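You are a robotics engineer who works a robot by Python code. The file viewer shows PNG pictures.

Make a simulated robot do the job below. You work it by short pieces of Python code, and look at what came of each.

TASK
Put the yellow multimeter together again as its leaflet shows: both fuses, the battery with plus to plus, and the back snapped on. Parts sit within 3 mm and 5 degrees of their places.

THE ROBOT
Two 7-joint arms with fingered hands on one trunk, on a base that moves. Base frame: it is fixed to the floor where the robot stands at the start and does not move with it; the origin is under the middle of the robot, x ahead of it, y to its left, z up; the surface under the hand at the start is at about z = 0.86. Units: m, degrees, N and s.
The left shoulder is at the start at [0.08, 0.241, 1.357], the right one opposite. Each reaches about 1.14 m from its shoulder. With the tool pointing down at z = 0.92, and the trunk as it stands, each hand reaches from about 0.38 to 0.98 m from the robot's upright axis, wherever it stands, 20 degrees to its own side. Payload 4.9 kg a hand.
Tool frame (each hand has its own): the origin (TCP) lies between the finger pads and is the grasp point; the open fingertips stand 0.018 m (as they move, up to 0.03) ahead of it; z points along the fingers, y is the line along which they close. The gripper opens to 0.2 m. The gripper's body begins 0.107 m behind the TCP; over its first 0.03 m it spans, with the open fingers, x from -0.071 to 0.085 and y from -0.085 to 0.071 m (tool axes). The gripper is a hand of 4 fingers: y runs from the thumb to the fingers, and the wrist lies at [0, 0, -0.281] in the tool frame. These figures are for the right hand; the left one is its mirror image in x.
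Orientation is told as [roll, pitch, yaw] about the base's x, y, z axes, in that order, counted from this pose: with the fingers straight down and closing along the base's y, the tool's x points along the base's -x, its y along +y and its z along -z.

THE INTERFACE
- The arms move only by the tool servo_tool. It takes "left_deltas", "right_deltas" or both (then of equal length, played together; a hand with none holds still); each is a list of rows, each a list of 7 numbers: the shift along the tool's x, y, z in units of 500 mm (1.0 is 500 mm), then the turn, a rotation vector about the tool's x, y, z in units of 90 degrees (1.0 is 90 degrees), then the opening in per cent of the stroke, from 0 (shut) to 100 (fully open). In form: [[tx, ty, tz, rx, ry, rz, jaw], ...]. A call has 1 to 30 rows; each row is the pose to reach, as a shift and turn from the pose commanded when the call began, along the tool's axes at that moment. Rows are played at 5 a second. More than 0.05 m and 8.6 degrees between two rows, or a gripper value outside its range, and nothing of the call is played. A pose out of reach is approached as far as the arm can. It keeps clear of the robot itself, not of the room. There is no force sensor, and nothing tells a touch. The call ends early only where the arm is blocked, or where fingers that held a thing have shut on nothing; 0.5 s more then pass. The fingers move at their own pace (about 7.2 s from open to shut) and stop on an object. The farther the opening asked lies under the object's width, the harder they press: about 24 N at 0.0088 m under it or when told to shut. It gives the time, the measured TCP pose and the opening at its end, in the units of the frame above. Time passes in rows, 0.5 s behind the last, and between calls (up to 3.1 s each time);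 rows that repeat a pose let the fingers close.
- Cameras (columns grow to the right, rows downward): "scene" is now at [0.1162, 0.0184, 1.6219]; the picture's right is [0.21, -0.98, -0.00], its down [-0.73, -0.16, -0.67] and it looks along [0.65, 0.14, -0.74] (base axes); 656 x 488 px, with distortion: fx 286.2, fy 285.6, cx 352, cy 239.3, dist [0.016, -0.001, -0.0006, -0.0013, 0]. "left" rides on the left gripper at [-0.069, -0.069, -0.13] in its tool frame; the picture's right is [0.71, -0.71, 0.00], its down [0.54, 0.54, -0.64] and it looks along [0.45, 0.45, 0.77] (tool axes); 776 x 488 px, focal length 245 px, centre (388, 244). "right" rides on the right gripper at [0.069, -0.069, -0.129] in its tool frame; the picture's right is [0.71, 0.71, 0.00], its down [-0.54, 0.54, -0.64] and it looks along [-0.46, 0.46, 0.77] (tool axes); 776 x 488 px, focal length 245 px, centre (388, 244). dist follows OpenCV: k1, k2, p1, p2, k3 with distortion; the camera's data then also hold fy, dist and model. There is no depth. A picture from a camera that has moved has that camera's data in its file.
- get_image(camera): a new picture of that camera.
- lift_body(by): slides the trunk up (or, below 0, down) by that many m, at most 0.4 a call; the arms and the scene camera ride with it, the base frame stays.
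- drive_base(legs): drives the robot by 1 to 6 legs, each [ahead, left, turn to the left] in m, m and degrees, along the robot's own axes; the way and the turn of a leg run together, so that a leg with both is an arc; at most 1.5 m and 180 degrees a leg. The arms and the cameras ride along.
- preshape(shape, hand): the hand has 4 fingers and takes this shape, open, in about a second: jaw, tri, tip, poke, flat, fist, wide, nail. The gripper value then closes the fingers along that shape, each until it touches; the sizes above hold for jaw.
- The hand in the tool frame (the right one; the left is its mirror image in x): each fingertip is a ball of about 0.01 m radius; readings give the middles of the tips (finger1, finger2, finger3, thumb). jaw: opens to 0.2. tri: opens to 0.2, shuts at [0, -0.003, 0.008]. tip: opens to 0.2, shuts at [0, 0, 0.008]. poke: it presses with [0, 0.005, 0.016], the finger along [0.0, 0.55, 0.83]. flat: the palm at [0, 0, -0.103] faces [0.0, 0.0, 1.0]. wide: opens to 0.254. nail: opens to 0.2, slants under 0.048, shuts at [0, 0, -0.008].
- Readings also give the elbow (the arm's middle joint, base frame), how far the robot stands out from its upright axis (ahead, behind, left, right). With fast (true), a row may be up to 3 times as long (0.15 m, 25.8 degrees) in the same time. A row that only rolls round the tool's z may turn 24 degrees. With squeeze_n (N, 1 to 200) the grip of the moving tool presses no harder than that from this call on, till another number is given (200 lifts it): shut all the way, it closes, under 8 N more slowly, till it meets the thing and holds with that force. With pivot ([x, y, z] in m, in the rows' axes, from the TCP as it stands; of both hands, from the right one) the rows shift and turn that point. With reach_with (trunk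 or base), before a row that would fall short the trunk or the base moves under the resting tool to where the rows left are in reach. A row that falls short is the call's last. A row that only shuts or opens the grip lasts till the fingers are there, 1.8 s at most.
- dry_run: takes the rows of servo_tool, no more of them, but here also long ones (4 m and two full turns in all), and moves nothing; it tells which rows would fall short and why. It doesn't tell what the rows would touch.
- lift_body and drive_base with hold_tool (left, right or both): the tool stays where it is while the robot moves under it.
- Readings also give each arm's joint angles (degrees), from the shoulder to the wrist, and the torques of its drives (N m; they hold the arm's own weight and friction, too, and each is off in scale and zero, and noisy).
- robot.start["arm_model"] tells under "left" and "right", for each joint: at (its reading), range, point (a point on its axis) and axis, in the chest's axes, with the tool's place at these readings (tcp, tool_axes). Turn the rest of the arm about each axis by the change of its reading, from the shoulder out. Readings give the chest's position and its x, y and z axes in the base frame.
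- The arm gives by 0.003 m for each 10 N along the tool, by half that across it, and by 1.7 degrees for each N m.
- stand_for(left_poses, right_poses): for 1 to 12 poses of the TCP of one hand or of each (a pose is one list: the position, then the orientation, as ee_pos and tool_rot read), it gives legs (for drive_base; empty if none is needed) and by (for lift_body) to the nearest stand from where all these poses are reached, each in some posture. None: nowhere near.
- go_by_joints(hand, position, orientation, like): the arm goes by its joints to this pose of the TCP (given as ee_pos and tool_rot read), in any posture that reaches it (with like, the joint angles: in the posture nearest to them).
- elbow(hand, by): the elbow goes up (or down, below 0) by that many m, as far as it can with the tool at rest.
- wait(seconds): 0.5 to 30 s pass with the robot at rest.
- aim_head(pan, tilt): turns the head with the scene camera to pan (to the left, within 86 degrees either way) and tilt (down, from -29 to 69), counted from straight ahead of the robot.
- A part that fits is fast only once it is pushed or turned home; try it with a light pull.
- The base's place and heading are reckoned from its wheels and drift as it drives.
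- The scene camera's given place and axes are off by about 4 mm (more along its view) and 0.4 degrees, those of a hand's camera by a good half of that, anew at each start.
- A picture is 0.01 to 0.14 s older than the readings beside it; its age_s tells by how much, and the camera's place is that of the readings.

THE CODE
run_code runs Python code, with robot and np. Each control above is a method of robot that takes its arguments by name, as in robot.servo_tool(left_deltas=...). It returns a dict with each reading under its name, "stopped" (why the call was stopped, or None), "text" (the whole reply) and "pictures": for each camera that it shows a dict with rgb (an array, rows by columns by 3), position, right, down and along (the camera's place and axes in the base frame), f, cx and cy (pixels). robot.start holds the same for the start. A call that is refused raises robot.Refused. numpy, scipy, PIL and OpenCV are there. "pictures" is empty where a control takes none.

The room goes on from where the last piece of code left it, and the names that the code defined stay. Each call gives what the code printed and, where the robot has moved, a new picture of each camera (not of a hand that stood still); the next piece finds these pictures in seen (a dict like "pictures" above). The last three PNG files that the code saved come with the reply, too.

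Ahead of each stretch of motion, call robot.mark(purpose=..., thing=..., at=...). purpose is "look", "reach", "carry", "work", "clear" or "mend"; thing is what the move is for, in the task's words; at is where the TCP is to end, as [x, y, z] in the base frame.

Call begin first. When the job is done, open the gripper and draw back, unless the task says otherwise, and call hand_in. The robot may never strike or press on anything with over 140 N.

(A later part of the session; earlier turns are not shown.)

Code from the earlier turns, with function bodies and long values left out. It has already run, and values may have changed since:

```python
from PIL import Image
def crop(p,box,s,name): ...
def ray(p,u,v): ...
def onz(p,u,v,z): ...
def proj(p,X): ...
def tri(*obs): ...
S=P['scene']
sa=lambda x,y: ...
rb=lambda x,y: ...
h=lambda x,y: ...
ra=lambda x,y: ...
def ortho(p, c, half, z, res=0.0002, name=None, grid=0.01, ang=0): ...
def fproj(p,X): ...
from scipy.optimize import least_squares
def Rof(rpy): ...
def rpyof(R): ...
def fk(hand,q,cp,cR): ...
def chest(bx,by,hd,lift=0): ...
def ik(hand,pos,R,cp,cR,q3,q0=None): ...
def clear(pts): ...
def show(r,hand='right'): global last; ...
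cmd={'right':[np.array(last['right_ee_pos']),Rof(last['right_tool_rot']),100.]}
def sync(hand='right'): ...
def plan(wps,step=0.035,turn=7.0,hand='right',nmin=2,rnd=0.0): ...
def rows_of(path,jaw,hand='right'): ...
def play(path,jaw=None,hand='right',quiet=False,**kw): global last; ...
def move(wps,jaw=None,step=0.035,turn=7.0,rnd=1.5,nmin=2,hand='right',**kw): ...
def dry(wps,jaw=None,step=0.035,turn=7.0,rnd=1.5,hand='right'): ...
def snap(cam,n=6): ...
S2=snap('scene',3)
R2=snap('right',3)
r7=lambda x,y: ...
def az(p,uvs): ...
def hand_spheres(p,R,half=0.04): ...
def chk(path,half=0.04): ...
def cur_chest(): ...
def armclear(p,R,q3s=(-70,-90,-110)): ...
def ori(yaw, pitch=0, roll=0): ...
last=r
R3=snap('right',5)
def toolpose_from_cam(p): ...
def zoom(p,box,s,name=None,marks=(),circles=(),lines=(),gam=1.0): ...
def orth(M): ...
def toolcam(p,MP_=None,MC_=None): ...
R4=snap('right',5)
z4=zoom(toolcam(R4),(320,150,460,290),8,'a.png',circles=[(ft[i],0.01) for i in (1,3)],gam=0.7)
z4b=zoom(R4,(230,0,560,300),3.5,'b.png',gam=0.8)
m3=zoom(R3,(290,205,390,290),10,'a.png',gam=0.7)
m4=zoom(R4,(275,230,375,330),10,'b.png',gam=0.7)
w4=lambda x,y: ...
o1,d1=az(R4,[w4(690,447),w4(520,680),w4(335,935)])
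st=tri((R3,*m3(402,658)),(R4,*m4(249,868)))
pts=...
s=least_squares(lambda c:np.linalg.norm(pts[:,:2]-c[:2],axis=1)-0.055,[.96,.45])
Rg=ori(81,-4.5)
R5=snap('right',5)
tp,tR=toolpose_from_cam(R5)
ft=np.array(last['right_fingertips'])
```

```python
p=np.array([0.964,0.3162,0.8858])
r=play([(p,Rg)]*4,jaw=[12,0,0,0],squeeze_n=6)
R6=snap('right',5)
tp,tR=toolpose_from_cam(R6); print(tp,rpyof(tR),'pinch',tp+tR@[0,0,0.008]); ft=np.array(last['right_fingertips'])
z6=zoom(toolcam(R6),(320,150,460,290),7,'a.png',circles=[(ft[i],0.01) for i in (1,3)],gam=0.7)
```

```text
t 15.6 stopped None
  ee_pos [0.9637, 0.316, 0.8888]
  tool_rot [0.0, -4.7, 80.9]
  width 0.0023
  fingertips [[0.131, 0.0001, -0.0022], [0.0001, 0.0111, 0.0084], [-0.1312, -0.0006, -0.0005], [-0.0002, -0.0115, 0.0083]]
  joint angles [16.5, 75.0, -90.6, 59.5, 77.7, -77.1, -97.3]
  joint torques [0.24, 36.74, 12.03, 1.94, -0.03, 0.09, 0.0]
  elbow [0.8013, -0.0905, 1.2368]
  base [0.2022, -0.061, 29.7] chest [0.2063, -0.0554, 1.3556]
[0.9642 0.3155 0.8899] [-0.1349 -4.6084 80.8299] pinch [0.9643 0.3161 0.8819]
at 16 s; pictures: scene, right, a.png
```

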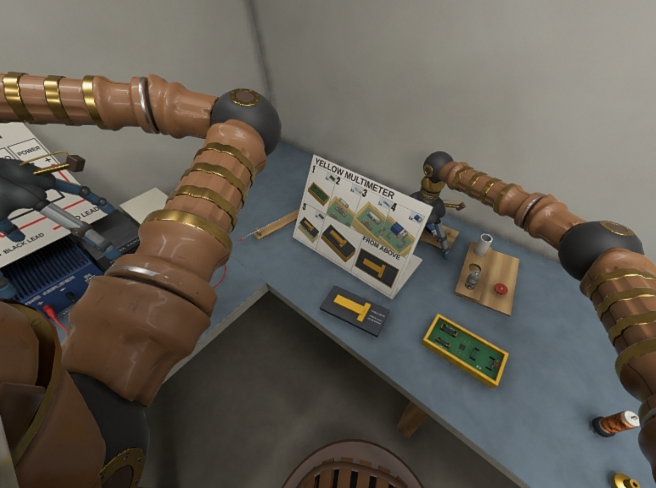

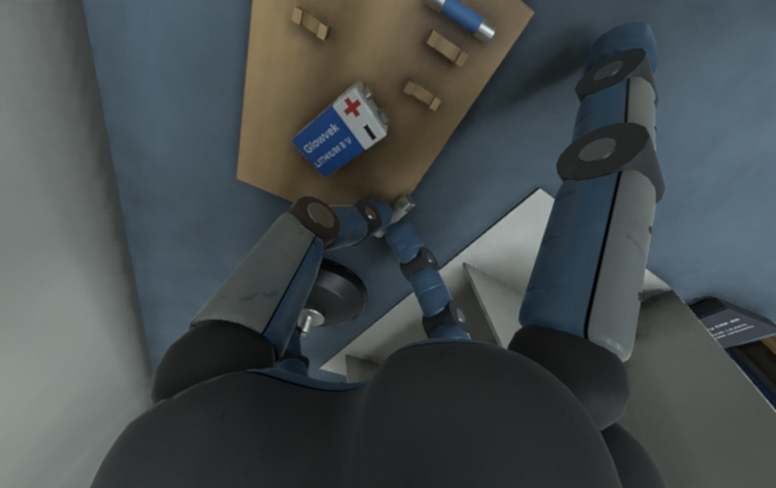

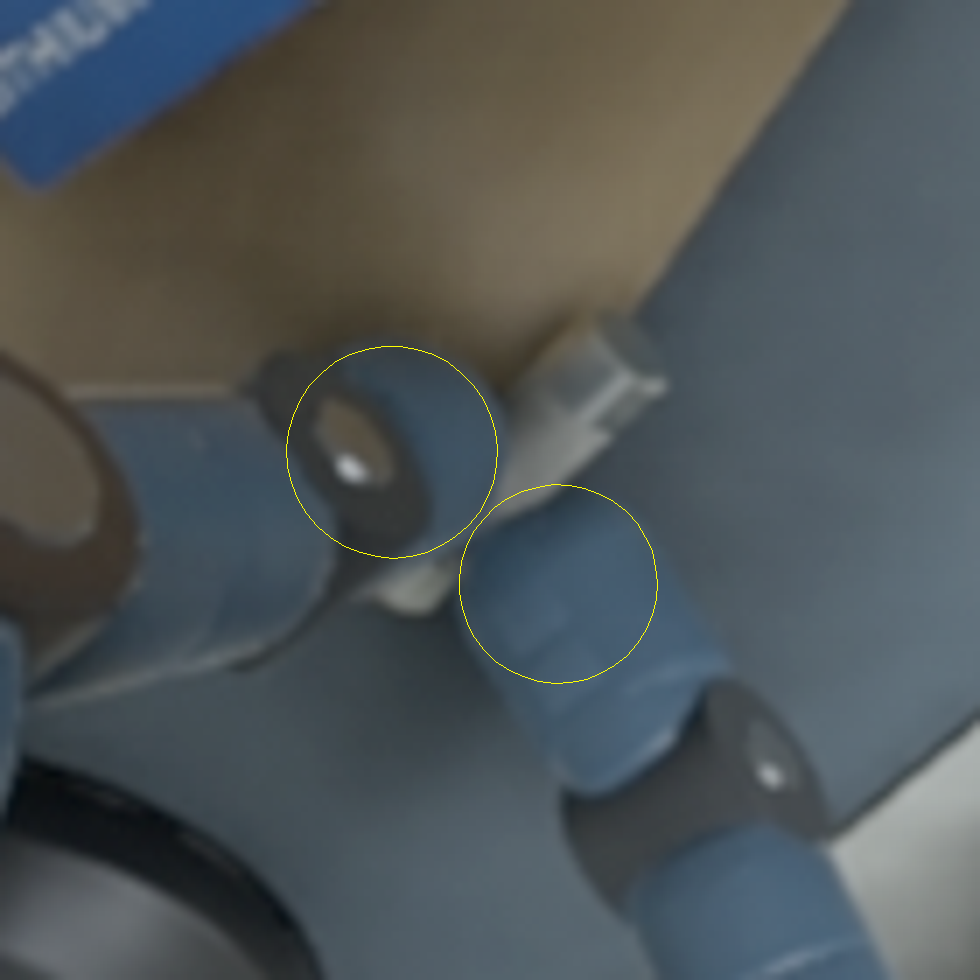

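```python
def cyl(c,ax,L,rad,caps=(0.0,)):
    ax=np.array(ax,float); ax/=np.linalg.norm(ax); a=np.cross(ax,[0,0,1.]); a/=np.linalg.norm(a); b=np.cross(ax,a); t=np.linspace(0,2*np.pi,30)[:,None]
    return [np.array(c)+ax*s*(L/2-k)+rad*(np.cos(t)*a+np.sin(t)*b) for s in (1,-1) for k in caps]
def cylsil(p,c,ax,L,rad,caps=(0.0,)):
    ax=np.array(ax,float); ax/=np.linalg.norm(ax); n=np.cross(ax,np.array(c)-p['position']); n/=np.linalg.norm(n)
    return cyl(c,ax,L,rad,caps)+[[np.array(c)+s*rad*n-ax*L/2,np.array(c)+s*rad*n+ax*L/2] for s in (1,-1)]
ims=[]
for p in (R5,R6):
    zoom(p,(360,180,430,255),10,'t.png',lines=cylsil(p,[0.9632,0.3155,0.8717],[0.01,1,0],0.038,0.00515,(0,0.007)),gam=0.6); ims.append(np.array(Image.open('t.png')))
Image.fromarray(np.hstack(ims)).save('t.png')
print(tR.T@(np.array([0.9632,0.3155,0.8717])-tp))
S6=snap('scene',1)
```

```text
[0.0016 0.001  0.0181]
at 16 s; pictures: t.png
```

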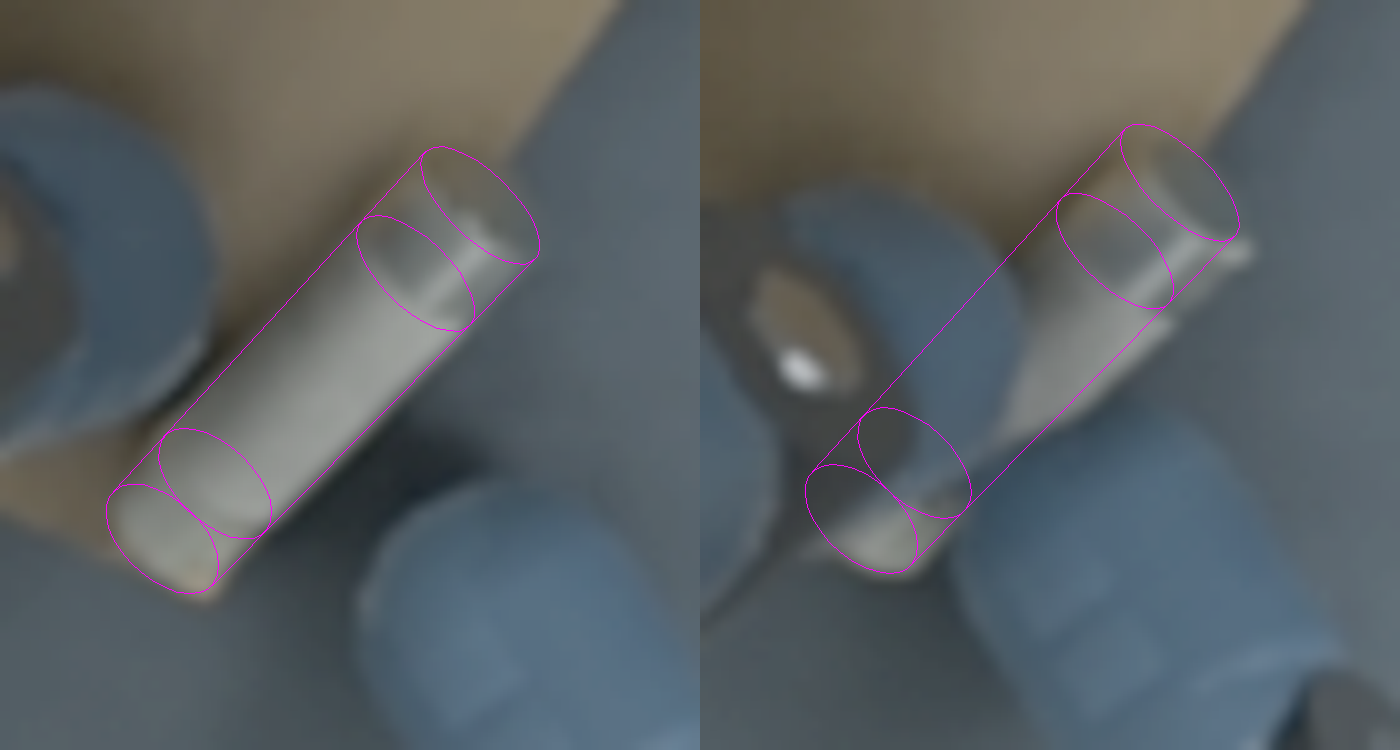

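```python
robot.mark(purpose='carry',thing='large fuse',at=[0.714,0.051,0.90])
p0=cmd['right'][0].copy()
r=play([(p0+[0.001,0,0.0025],Rg),(p0+[0.003,0,0.005],Rg),(p0+[0.006,0,0.008],Rg)],jaw=0)
R7=snap('right',5)
tp,tR=toolpose_from_cam(R7); print(tp,rpyof(tR)); ft=np.array(last['right_fingertips'])
ims=[]
for p in (R6,R7):
    zoom(p,(360,180,430,255),10,'t.png',gam=0.6); ims.append(np.array(Image.open('t.png')))
Image.fromarray(np.hstack(ims)).save('t.png')
```

```text
t 16.7 stopped None
  ee_pos [0.9694, 0.3171, 0.8947]
  tool_rot [0.2, -4.5, 80.9]
  width 0.0003
  fingertips [[0.1363, 0.0001, -0.0051], [0.0002, 0.0083, 0.0067], [-0.1358, -0.0006, -0.0048], [-0.0004, -0.009, 0.0078]]
  joint angles [16.2, 75.4, -90.0, 58.7, 78.0, -77.6, -98.1]
  joint torques [-0.52, 40.76, 14.0, 2.5, -0.2, 0.41, 0.0]
  elbow [0.8018, -0.0913, 1.2416]
  base [0.2022, -0.061, 29.7] chest [0.2077, -0.0552, 1.3541]
[0.9685 0.3162 0.8955] [ 0.2006 -4.6139 80.9448]
at 17 s; pictures: scene, right, t.png
```

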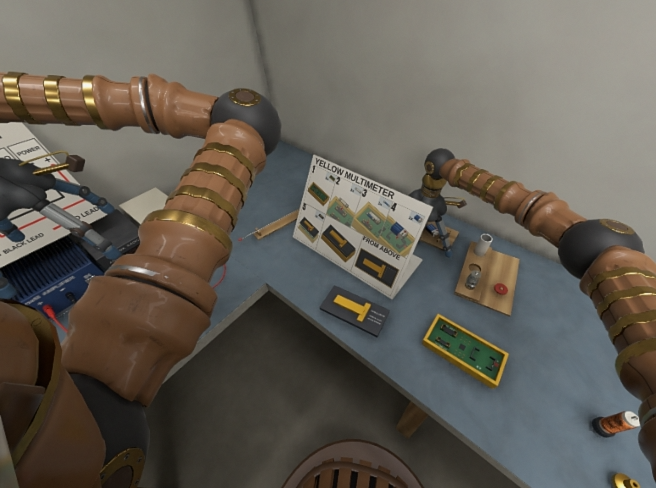

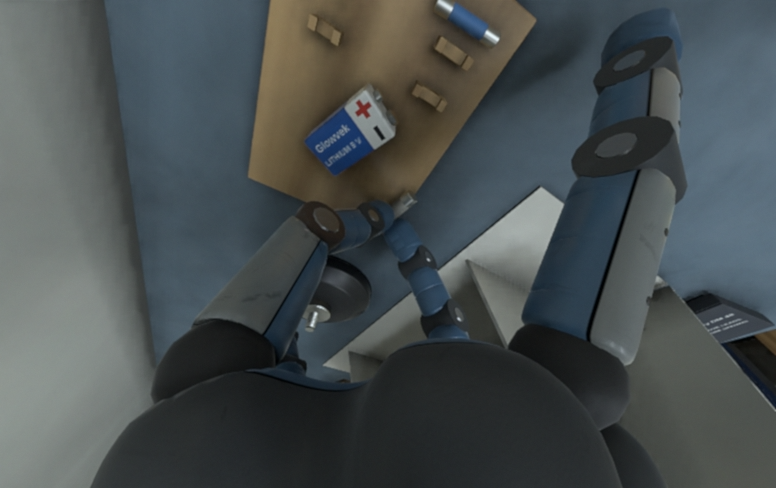

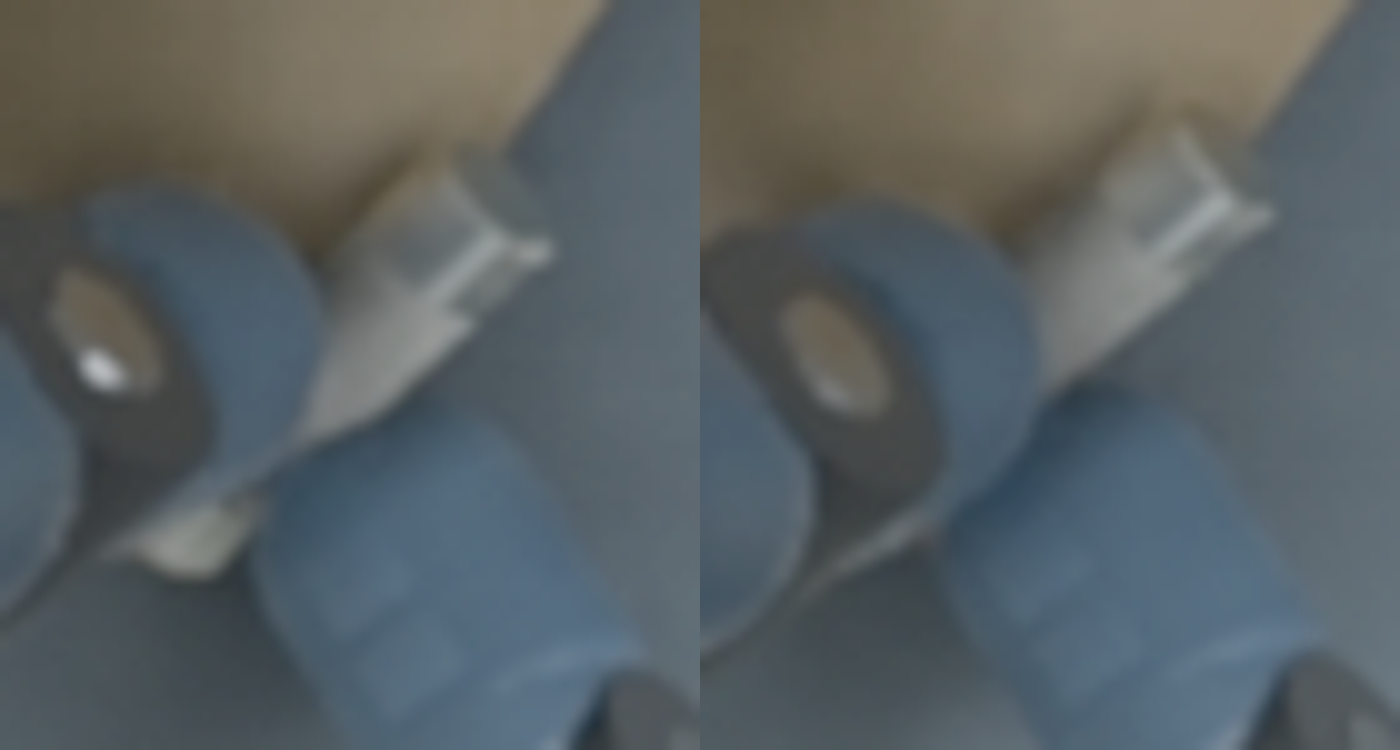

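```python
robot.mark(purpose='mend',thing='large fuse',at=[1.005,0.305,0.935])
Rg=ori(62,0,0)
print(chk([(np.array([1.005,0.305,0.935]),Rg)],0.11)); armclear([0.968,0.3155,0.872],Rg)
r=move([([0.975,0.315,0.912],ori(78,-4)),([1.005,0.305,0.935],Rg)],jaw=0,step=0.018,turn=6)
R8=snap('right',5)
r=robot.preshape(shape='nail',hand='right'); show(r); cmd['right'][2]=100
R9=snap('right',5)
ortho(R9,(0.963,0.316),(0.02,0.03),0.872,res=0.00006,name='b.png',grid=0.005)
```

```text
[0.049]
[  9.  66. -70.  48.  59. -88. -86.] 0.0 elbow [ 0.77 -0.04  1.19] axis clearance 0.068
[ 10.  74. -90.  48.  78. -80. -83.] 0.0 elbow [ 0.78 -0.05  1.23] axis clearance 0.08
[   9.   83. -110.   48.   98.  -70.  -83.] 0.0 elbow [ 0.79 -0.04  1.29] axis clearance 0.089
t 18.3 stopped None
  ee_pos [1.0034, 0.3063, 0.9353]
  tool_rot [-0.2, -0.1, 62.1]
  width 0.0003
  fingertips [[0.1296, 0.0005, -0.0014], [0.0001, 0.0083, 0.0083], [-0.13, -0.0002, -0.0002], [0.0004, -0.0084, 0.0072]]
  joint angles [12.2, 79.1, -88.5, 48.7, 80.4, -83.5, -85.5]
  joint torques [-0.1, 43.7, 12.32, 1.88, -0.17, 0.0, 0.21]
  elbow [0.797, -0.0578, 1.2735]
  base [0.2022, -0.0611, 29.7] chest [0.2086, -0.0557, 1.3566]
t 19.2 stopped None
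  ee_pos [1.0033, 0.306, 0.9353]
  tool_rot [-0.1, -0.1, 62.1]
  width 0.187
  fingertips [[0.145, -0.0006, -0.0131], [-0.0004, 0.1015, 0.0117], [-0.1457, 0.0007, -0.0134], [0.0002, -0.1037, 0.0101]]
  joint angles [12.2, 79.0, -88.5, 48.7, 80.5, -83.6, -85.5]
  joint torques [-0.2, 42.9, 11.62, 1.66, -0.16, 0.19, 0.08]
  elbow [0.7963, -0.058, 1.2706]
  base [0.2022, -0.061, 29.7] chest [0.2086, -0.0557, 1.3566]
at 19 s; pictures: scene, right, b.png
```

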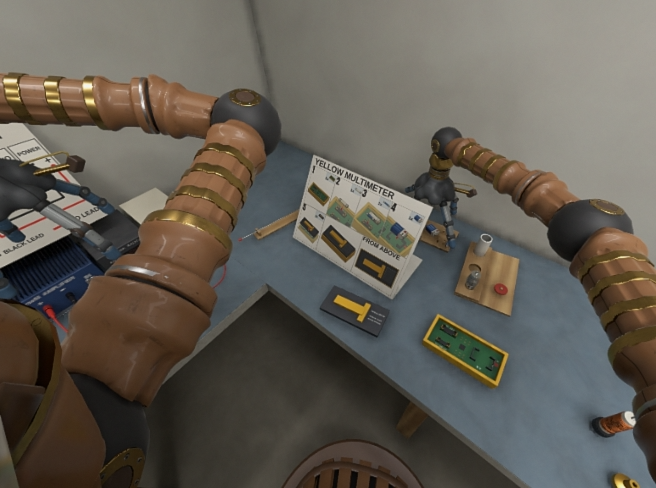

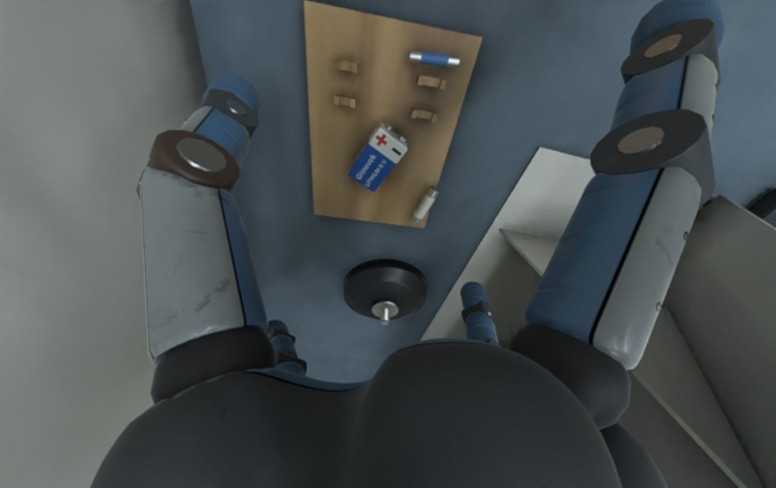

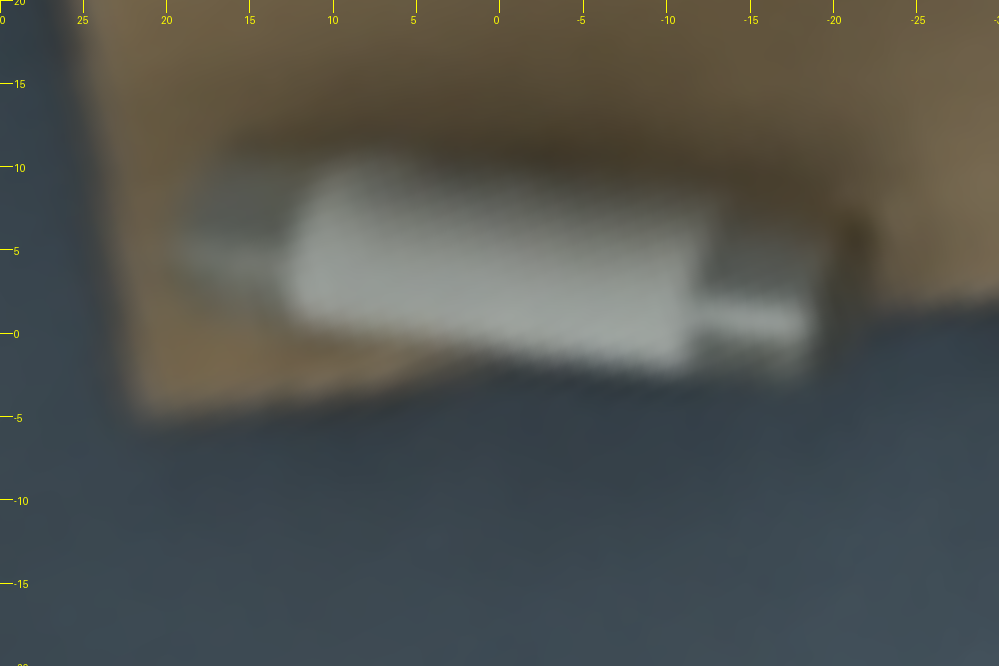

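```python
MP0=MP=np.array([0.069,-0.069,-0.130])
robot.mark(purpose='reach',thing='large fuse',at=[0.9685,0.3143,0.872])
Rg=ori(62,0,-1)
r=move([([0.985,0.311,0.925],Rg),([0.970,0.3145,0.90],Rg),([0.970,0.3143,0.880],Rg)],jaw=11.5,step=0.007,squeeze_n=200)
def look(name='t.png',box=(320,150,460,290),s=7,lines=(),gam=0.65,tips=True):
    global tp,tR,ft
    p=snap('right',5); tp,tR=toolpose_from_cam(p); ft=np.array(last['right_fingertips'])
    print('cam tcp',tp,rpyof(tR),'cmd',cmd['right'][0])
    zz=zoom(p,box,s,name,circles=[(tp+tR@ft[i],0.0095) for i in (1,3)] if tips else (),lines=lines(p) if callable(lines) else lines,gam=gam)
    return p,zz
bfax=[np.cos(np.radians(82)),np.sin(np.radians(82)),0]
R10,z10=look(lines=lambda p:cylsil(p,[0.9675,0.3148,0.8717],bfax,0.038,0.00515,(0,0.007)))
```

```text
t 22.3 stopped None
  ee_pos [0.9697, 0.3136, 0.8813]
  tool_rot [1.0, 0.2, 61.9]
  width 0.0386
  fingertips [[0.145, -0.0006, -0.0131], [0.0005, 0.0217, -0.0081], [-0.145, -0.0001, -0.0126], [0.0006, -0.0276, -0.0082]]
  joint angles [11.9, 75.2, -90.1, 50.8, 79.3, -80.5, -82.6]
  joint torques [-0.23, 42.64, 12.51, 2.44, -0.18, 0.06, 0.04]
  elbow [0.7886, -0.0575, 1.2427]
  base [0.2022, -0.0611, 29.7] chest [0.2085, -0.0556, 1.3566]
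cam tcp [0.9697 0.3123 0.8803] [ 0.9378  0.2321 62.0074] cmd [0.97   0.3143 0.88  ]
at 23 s; pictures: scene, right, t.png
```

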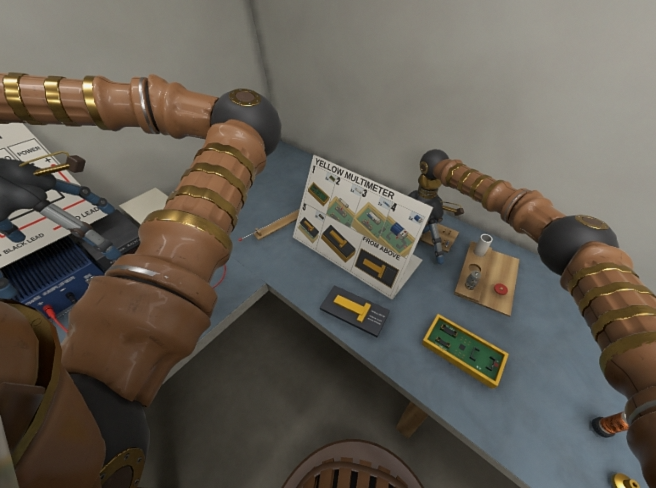

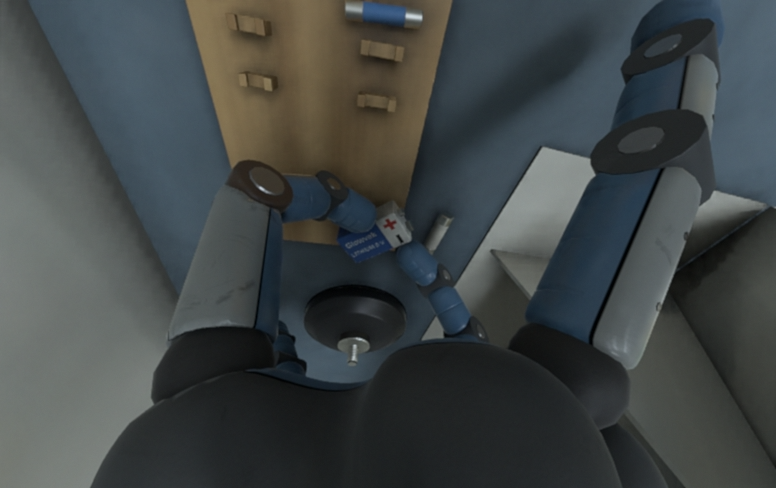

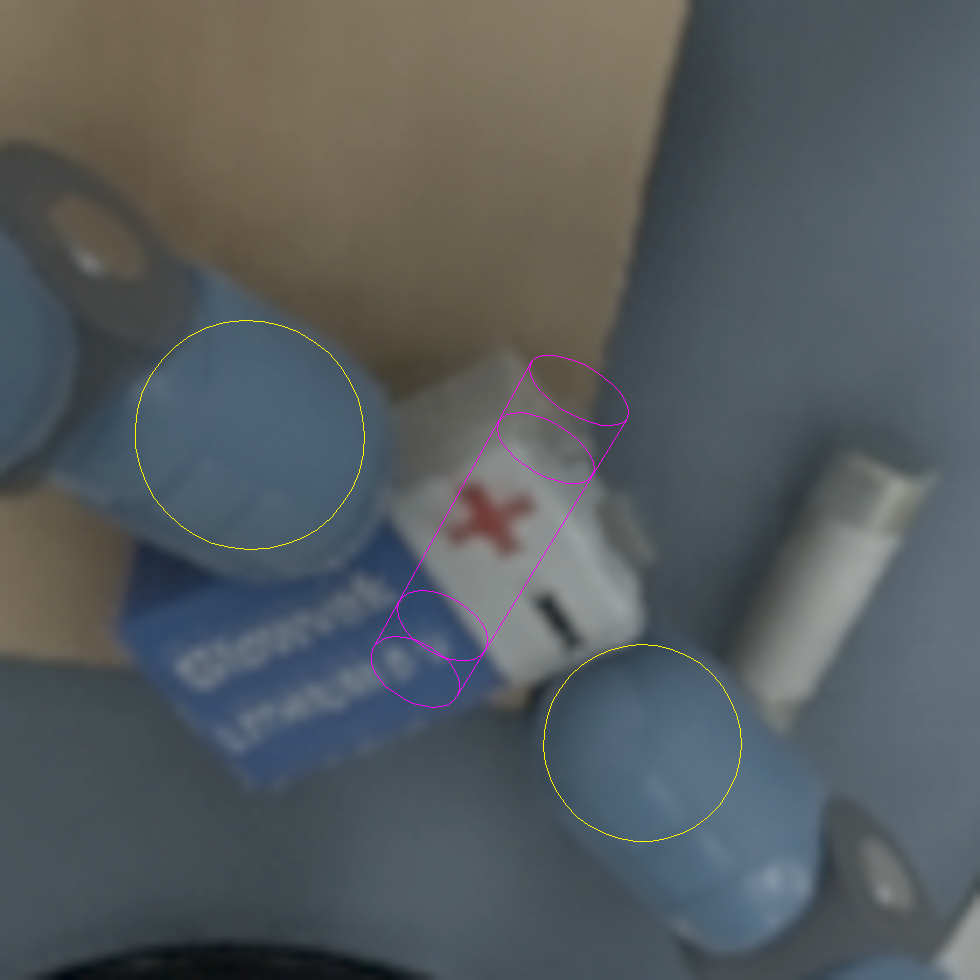

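```python
r=robot.dry_run(right_deltas=[[0,0,0,0,0,0,11.5]]); print(r['text'])
R11,z11=look(box=(315,165,475,295),s=8,tips=False)
print(np.abs(R11['rgb'].astype(float)-R10['rgb'])[190:270,330:460].mean())
ortho(R11,(0.96,0.32),(0.07,0.08),0.884,res=0.00014,name='a.png',grid=0.01)
ortho(R11,(0.93,0.33),(0.05,0.06),0.864,res=0.00012,name='b.png',grid=0.01)
```

```text
every row is in reach
right fingertips at the last pose, as now bent (base frame): [[0.901, 0.186, 0.894], [0.949, 0.325, 0.889], [1.037, 0.443, 0.894], [0.989, 0.304, 0.887]]
cam tcp [0.9697 0.3123 0.8803] [ 0.9378  0.2321 62.0074] cmd [0.97   0.3143 0.88  ]
1.863974358974359
at 23 s; pictures: scene, t.png, a.png, b.png
```

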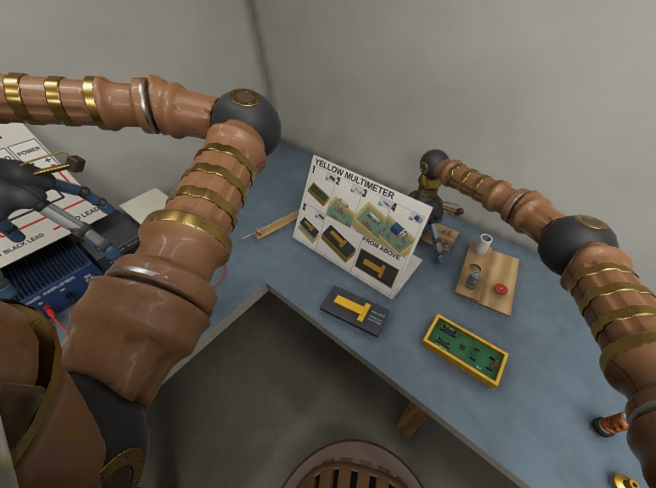

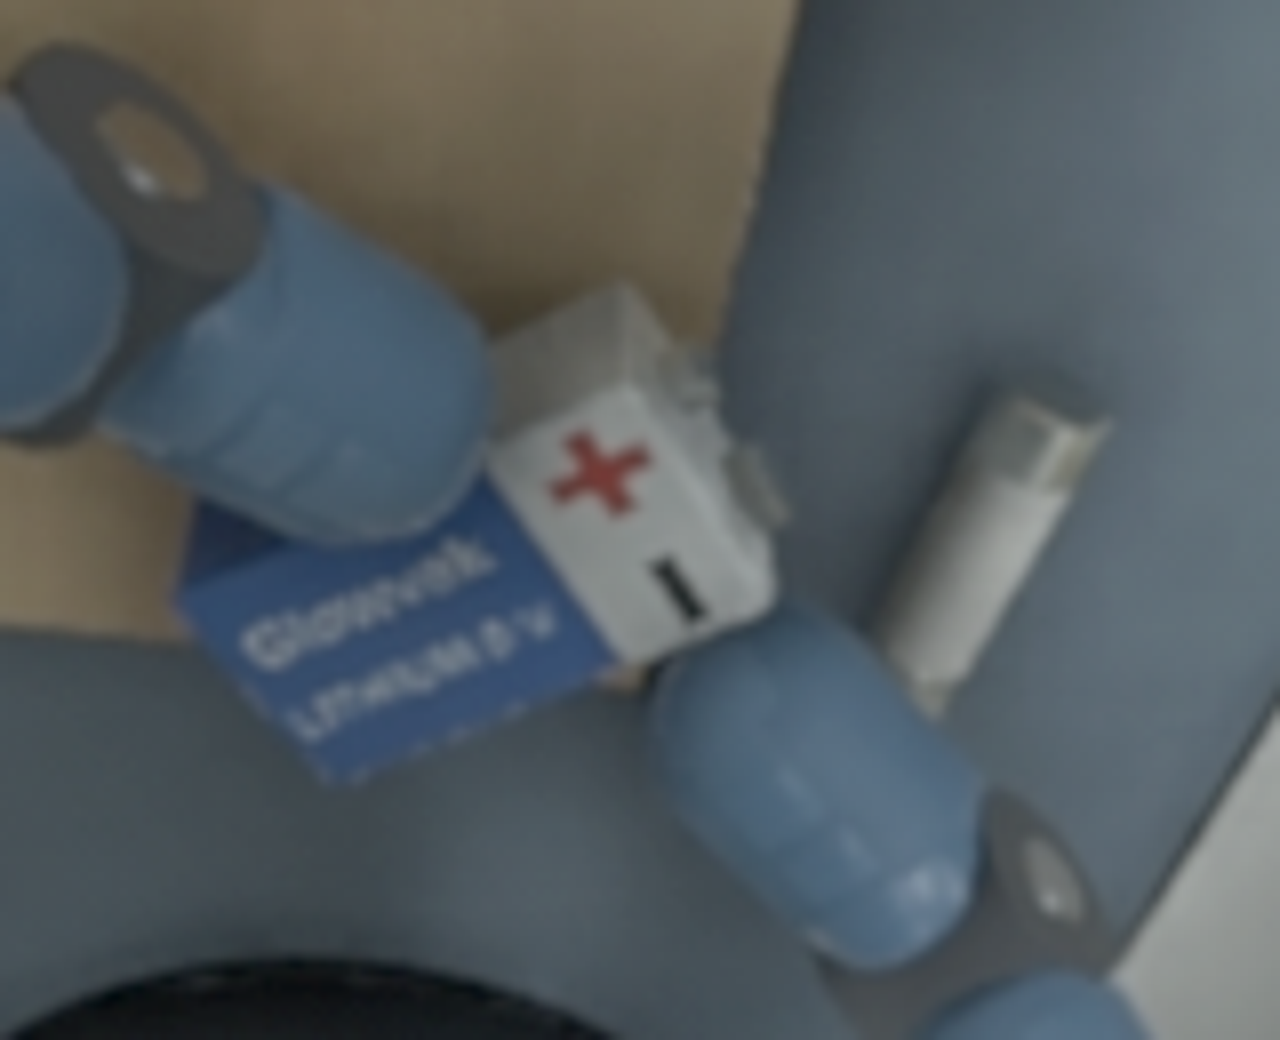

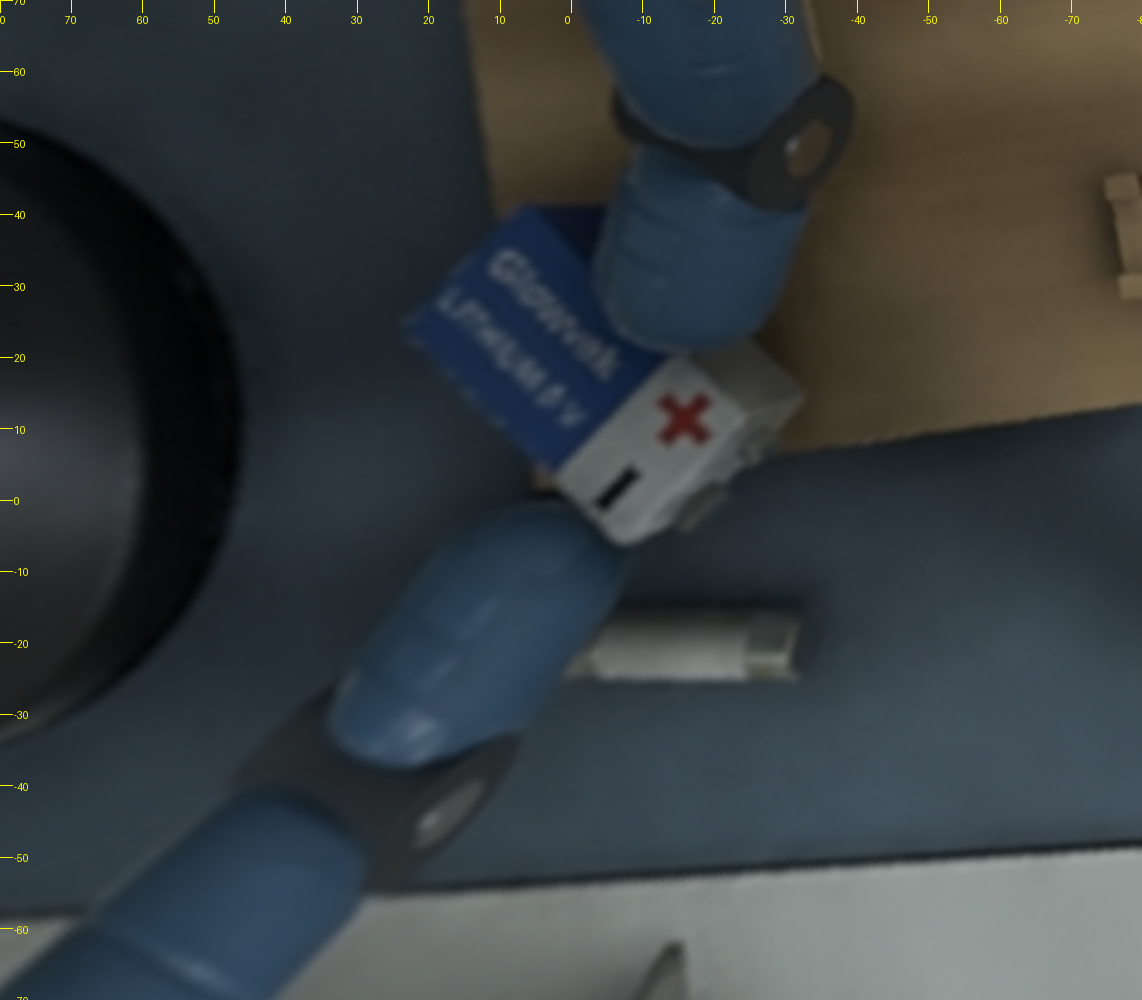

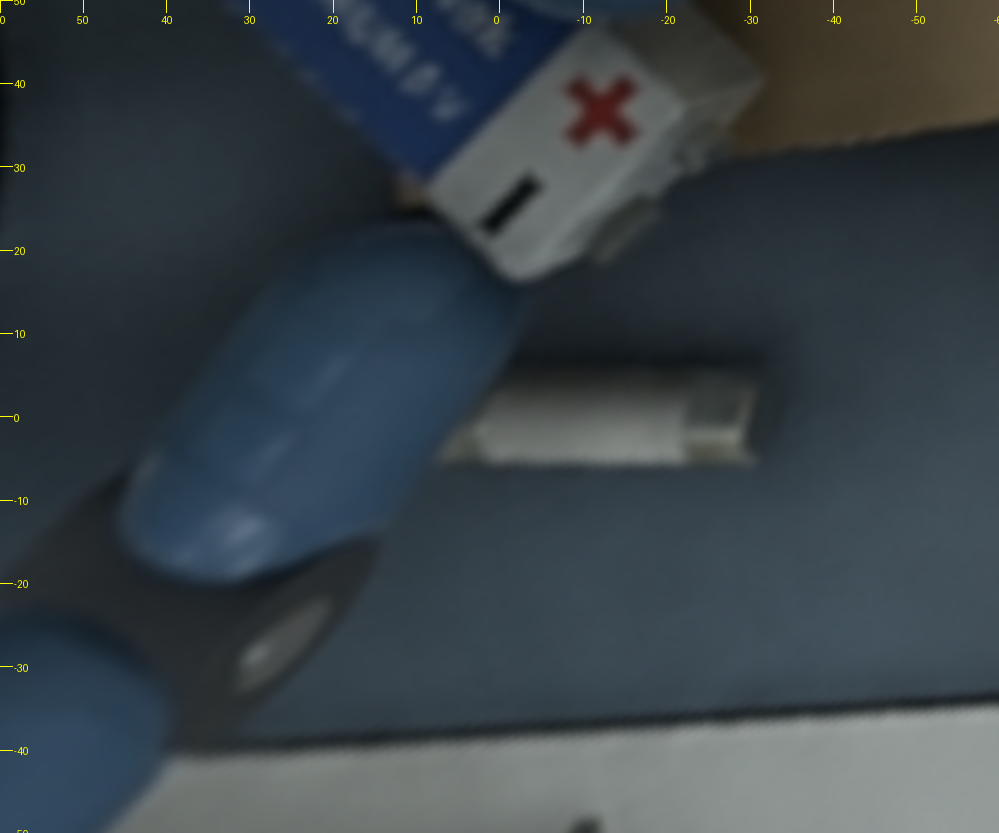

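```python
T=toolcam(R11)
def onx(p,u,v,x):
    o,d=ray(p,u,v); return o+d*(x-o[0])/d[0]
for n,uv,x in [('th mid',(263,180),.014),('th dist',(334,184),.012),('f2 dist',(446,276),.012),('f2 mid',(477,332),.014),('f1 mid',(643,140),.014),('f1 dist',(662,47),.012)]: print(n,onx(T,*uv,x))
print('gusset foot',tri((R11,490,251),(R9,499,229),(R2,290+445/3-.5,10+412/3-.5),(R4,*z4b(797,895))))
zoom(R11,(460,130,776,400),3.5,'a.png',gam=0.6); zoom(R3,(420,150,776,488),3,'b.png',gam=0.6)
def ony(p,u,v,X0,n):
    o,d=ray(p,u,v); return o+d*((X0-o)@n)/(d@n)
G=tri((R11,490,251),(R9,499,229),(R4,*z4b(797,895)),(R2,290+445/3-.5,10+412/3-.5))[0]; n=np.array([-0.07,0.997,0])
print(ony(R2,290+615/3,10+505/3,G,n),ony(R2,290+640/3,10+345/3,G,n))
```

```text
th mid [ 0.014  -0.0729 -0.0538]
th dist [ 0.012  -0.0492 -0.0198]
f2 dist [ 0.012   0.0413 -0.0214]
f2 mid [ 0.014  0.058 -0.055]
f1 mid [ 0.014  -0.1723 -0.2417]
f1 dist [ 0.012  -0.1288 -0.2247]
gusset foot (array([0.8797, 0.3218, 0.8631]), [0.0005, 0.0002, 0.0009, 0.0011])
[0.8284 0.3182 1.0409] [0.7559 0.3131 0.8638]
at 23 s; pictures: a.png, b.png
```

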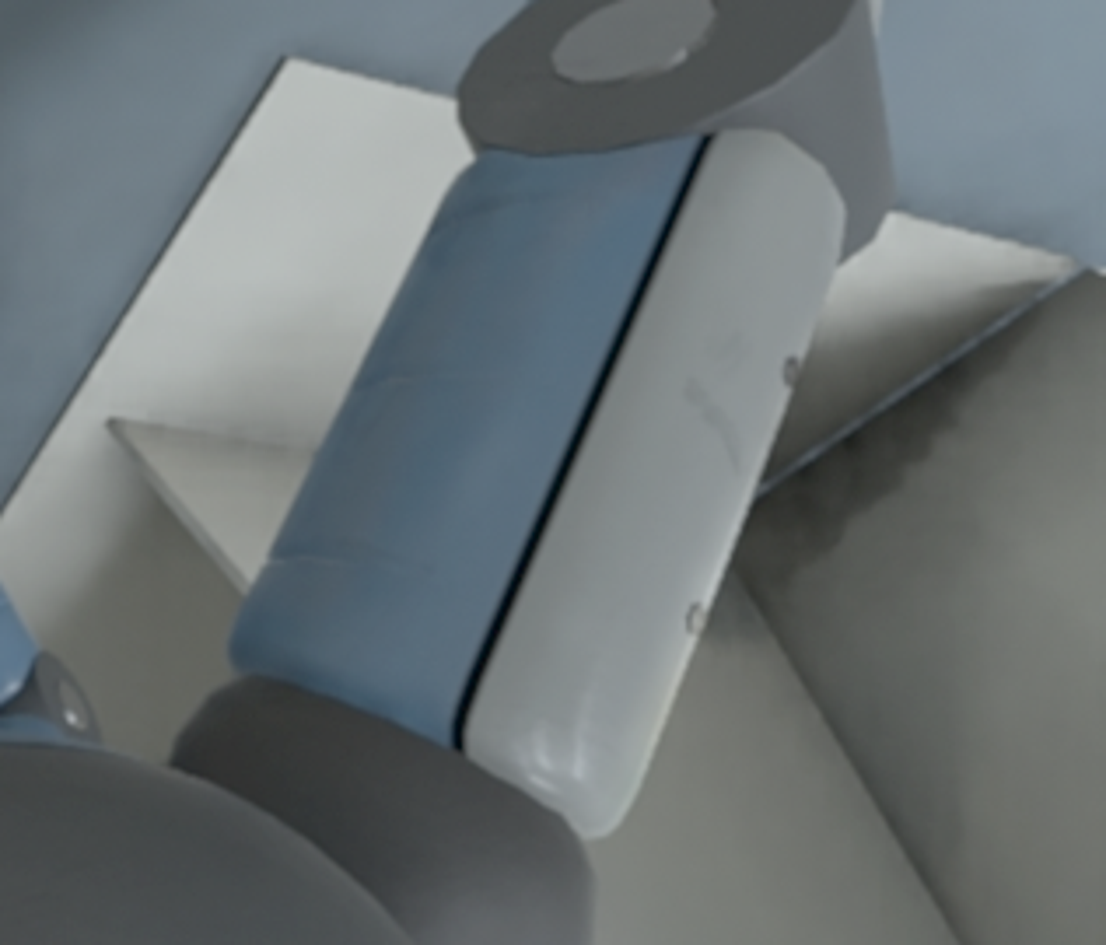

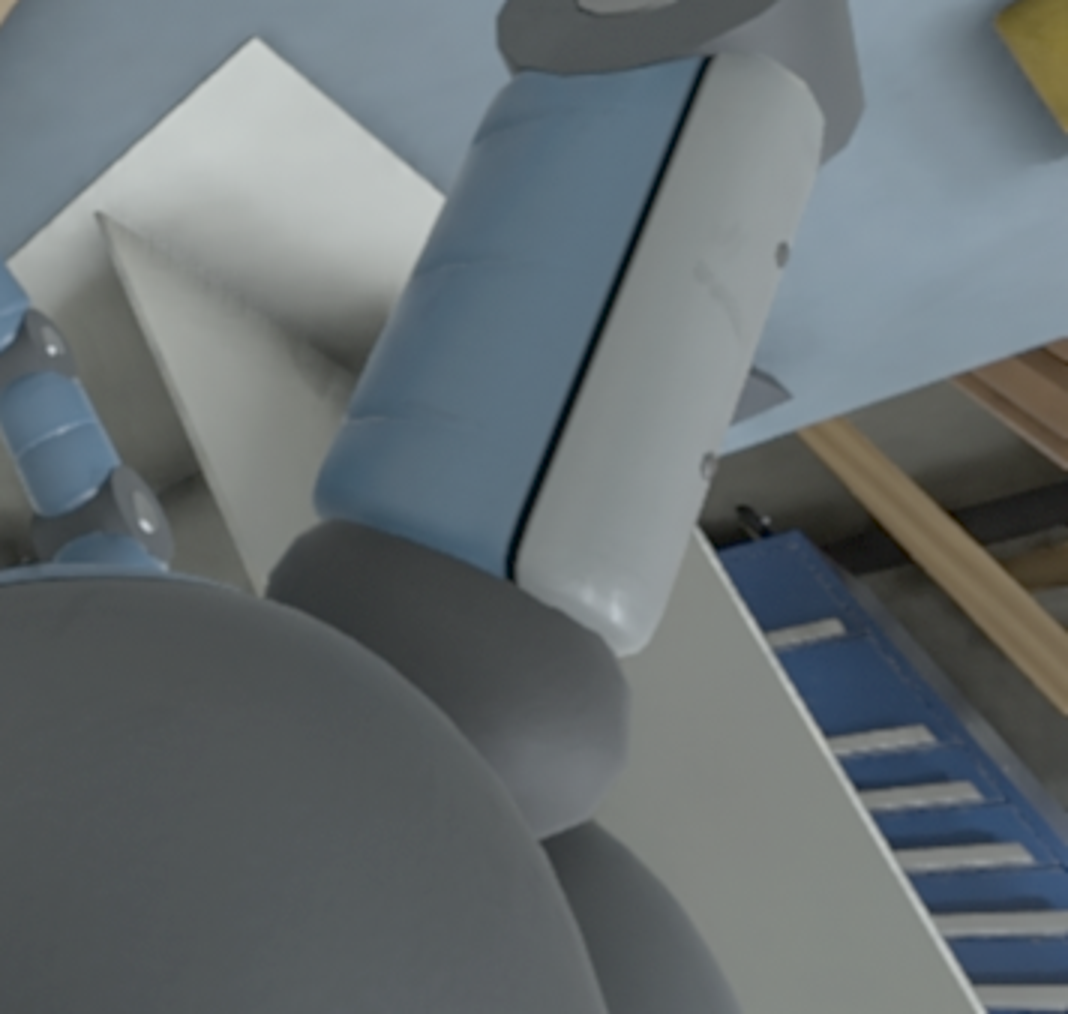

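```python
def sym(a,b):
    T=toolcam(R2)
    s=least_squares(lambda v:np.r_[fproj(T,[v[0],-v[1],v[2]])[0]-a,fproj(T,v)[0]-b],[0.01,0.05,-0.02]); return s.x,s.fun
print('nail dist',sym(np.array(r7(155,432)),np.array(r7(865,1018))))
print('nail mid',sym(np.array([279,186.5]),np.array([290+561/3-.5,10+966/3-.5])))
print('tip dist',sym(np.array(z4(283,405)),np.array(z4(970,936))))
zz=zoom(R2,(230,150,500,350),5,'a.png',gam=0.6)
crop(S2,(425,80,535,200),9,'b.png')
S11=snap('scene',1); crop(S11,(400,130,560,280),7,'c.png')
for yw,pt,rl in [(106,0,0),(106,0,-4),(106,0,-8),(106,-3,-4)]:
    print(yw,pt,rl); armclear([0.930,0.3185,0.865],ori(yw,pt,rl),(-90,-115,-135))
```

```text
nail dist (array([ 0.0095,  0.0434, -0.0168]), array([-0.4508,  0.5604,  0.5927, -0.7369]))
nail mid (array([ 0.0108,  0.0678, -0.0479]), array([-0.8645,  1.2188,  1.4577, -2.0552]))
tip dist (array([ 0.012 ,  0.0357, -0.0177]), array([ 0.7754, -0.952 , -0.9735,  1.1952]))
106 0 0
[  12.   73.  -90.   57.   75.  -81. -121.] 0.0 elbow [ 0.79 -0.06  1.22] axis clearance 0.055
[  10.   85. -115.   57.  100.  -67. -120.] 0.0 elbow [ 0.8  -0.04  1.3 ] axis clearance 0.069
[   4.   94. -135.   57.  122.  -56. -125.] 0.0 elbow [ 0.78 -0.01  1.36] axis clearance 0.073
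106 0 -4
[  10.   73.  -90.   51.   80.  -82. -125.] 0.0 elbow [ 0.78 -0.05  1.23] axis clearance 0.063
[   7.   85. -115.   51.  106.  -70. -126.] 0.0 elbow [ 0.79 -0.03  1.3 ] axis clearance 0.076
[   2.   92. -135.   51.  127.  -61. -131.] 0.0 elbow [0.78 0.   1.34] axis clearance 0.082
106 0 -8
[   7.   74.  -90.   43.   85.  -84. -130.] 0.0 elbow [ 0.77 -0.03  1.23] axis clearance 0.069
[   5.   83. -115.   43.  111.  -73. -131.] 0.0 elbow [ 0.78 -0.01  1.29] axis clearance 0.08
[   1.   90. -135.   43.  132.  -66. -136.] 0.0 elbow [0.77 0.01 1.32] axis clearance 0.086
106 -3 -4
[  12.   73.  -90.   53.   81.  -80. -125.] 0.0 elbow [ 0.79 -0.06  1.23] axis clearance 0.069
[  10.   85. -115.   53.  107.  -67. -126.] 0.0 elbow [ 0.8  -0.04  1.3 ] axis clearance 0.08
[   4.   93. -135.   53.  129.  -58. -131.] 0.0 elbow [ 0.78 -0.01  1.35] axis clearance 0.086
at 23 s; pictures: a.png, b.png, c.png
```

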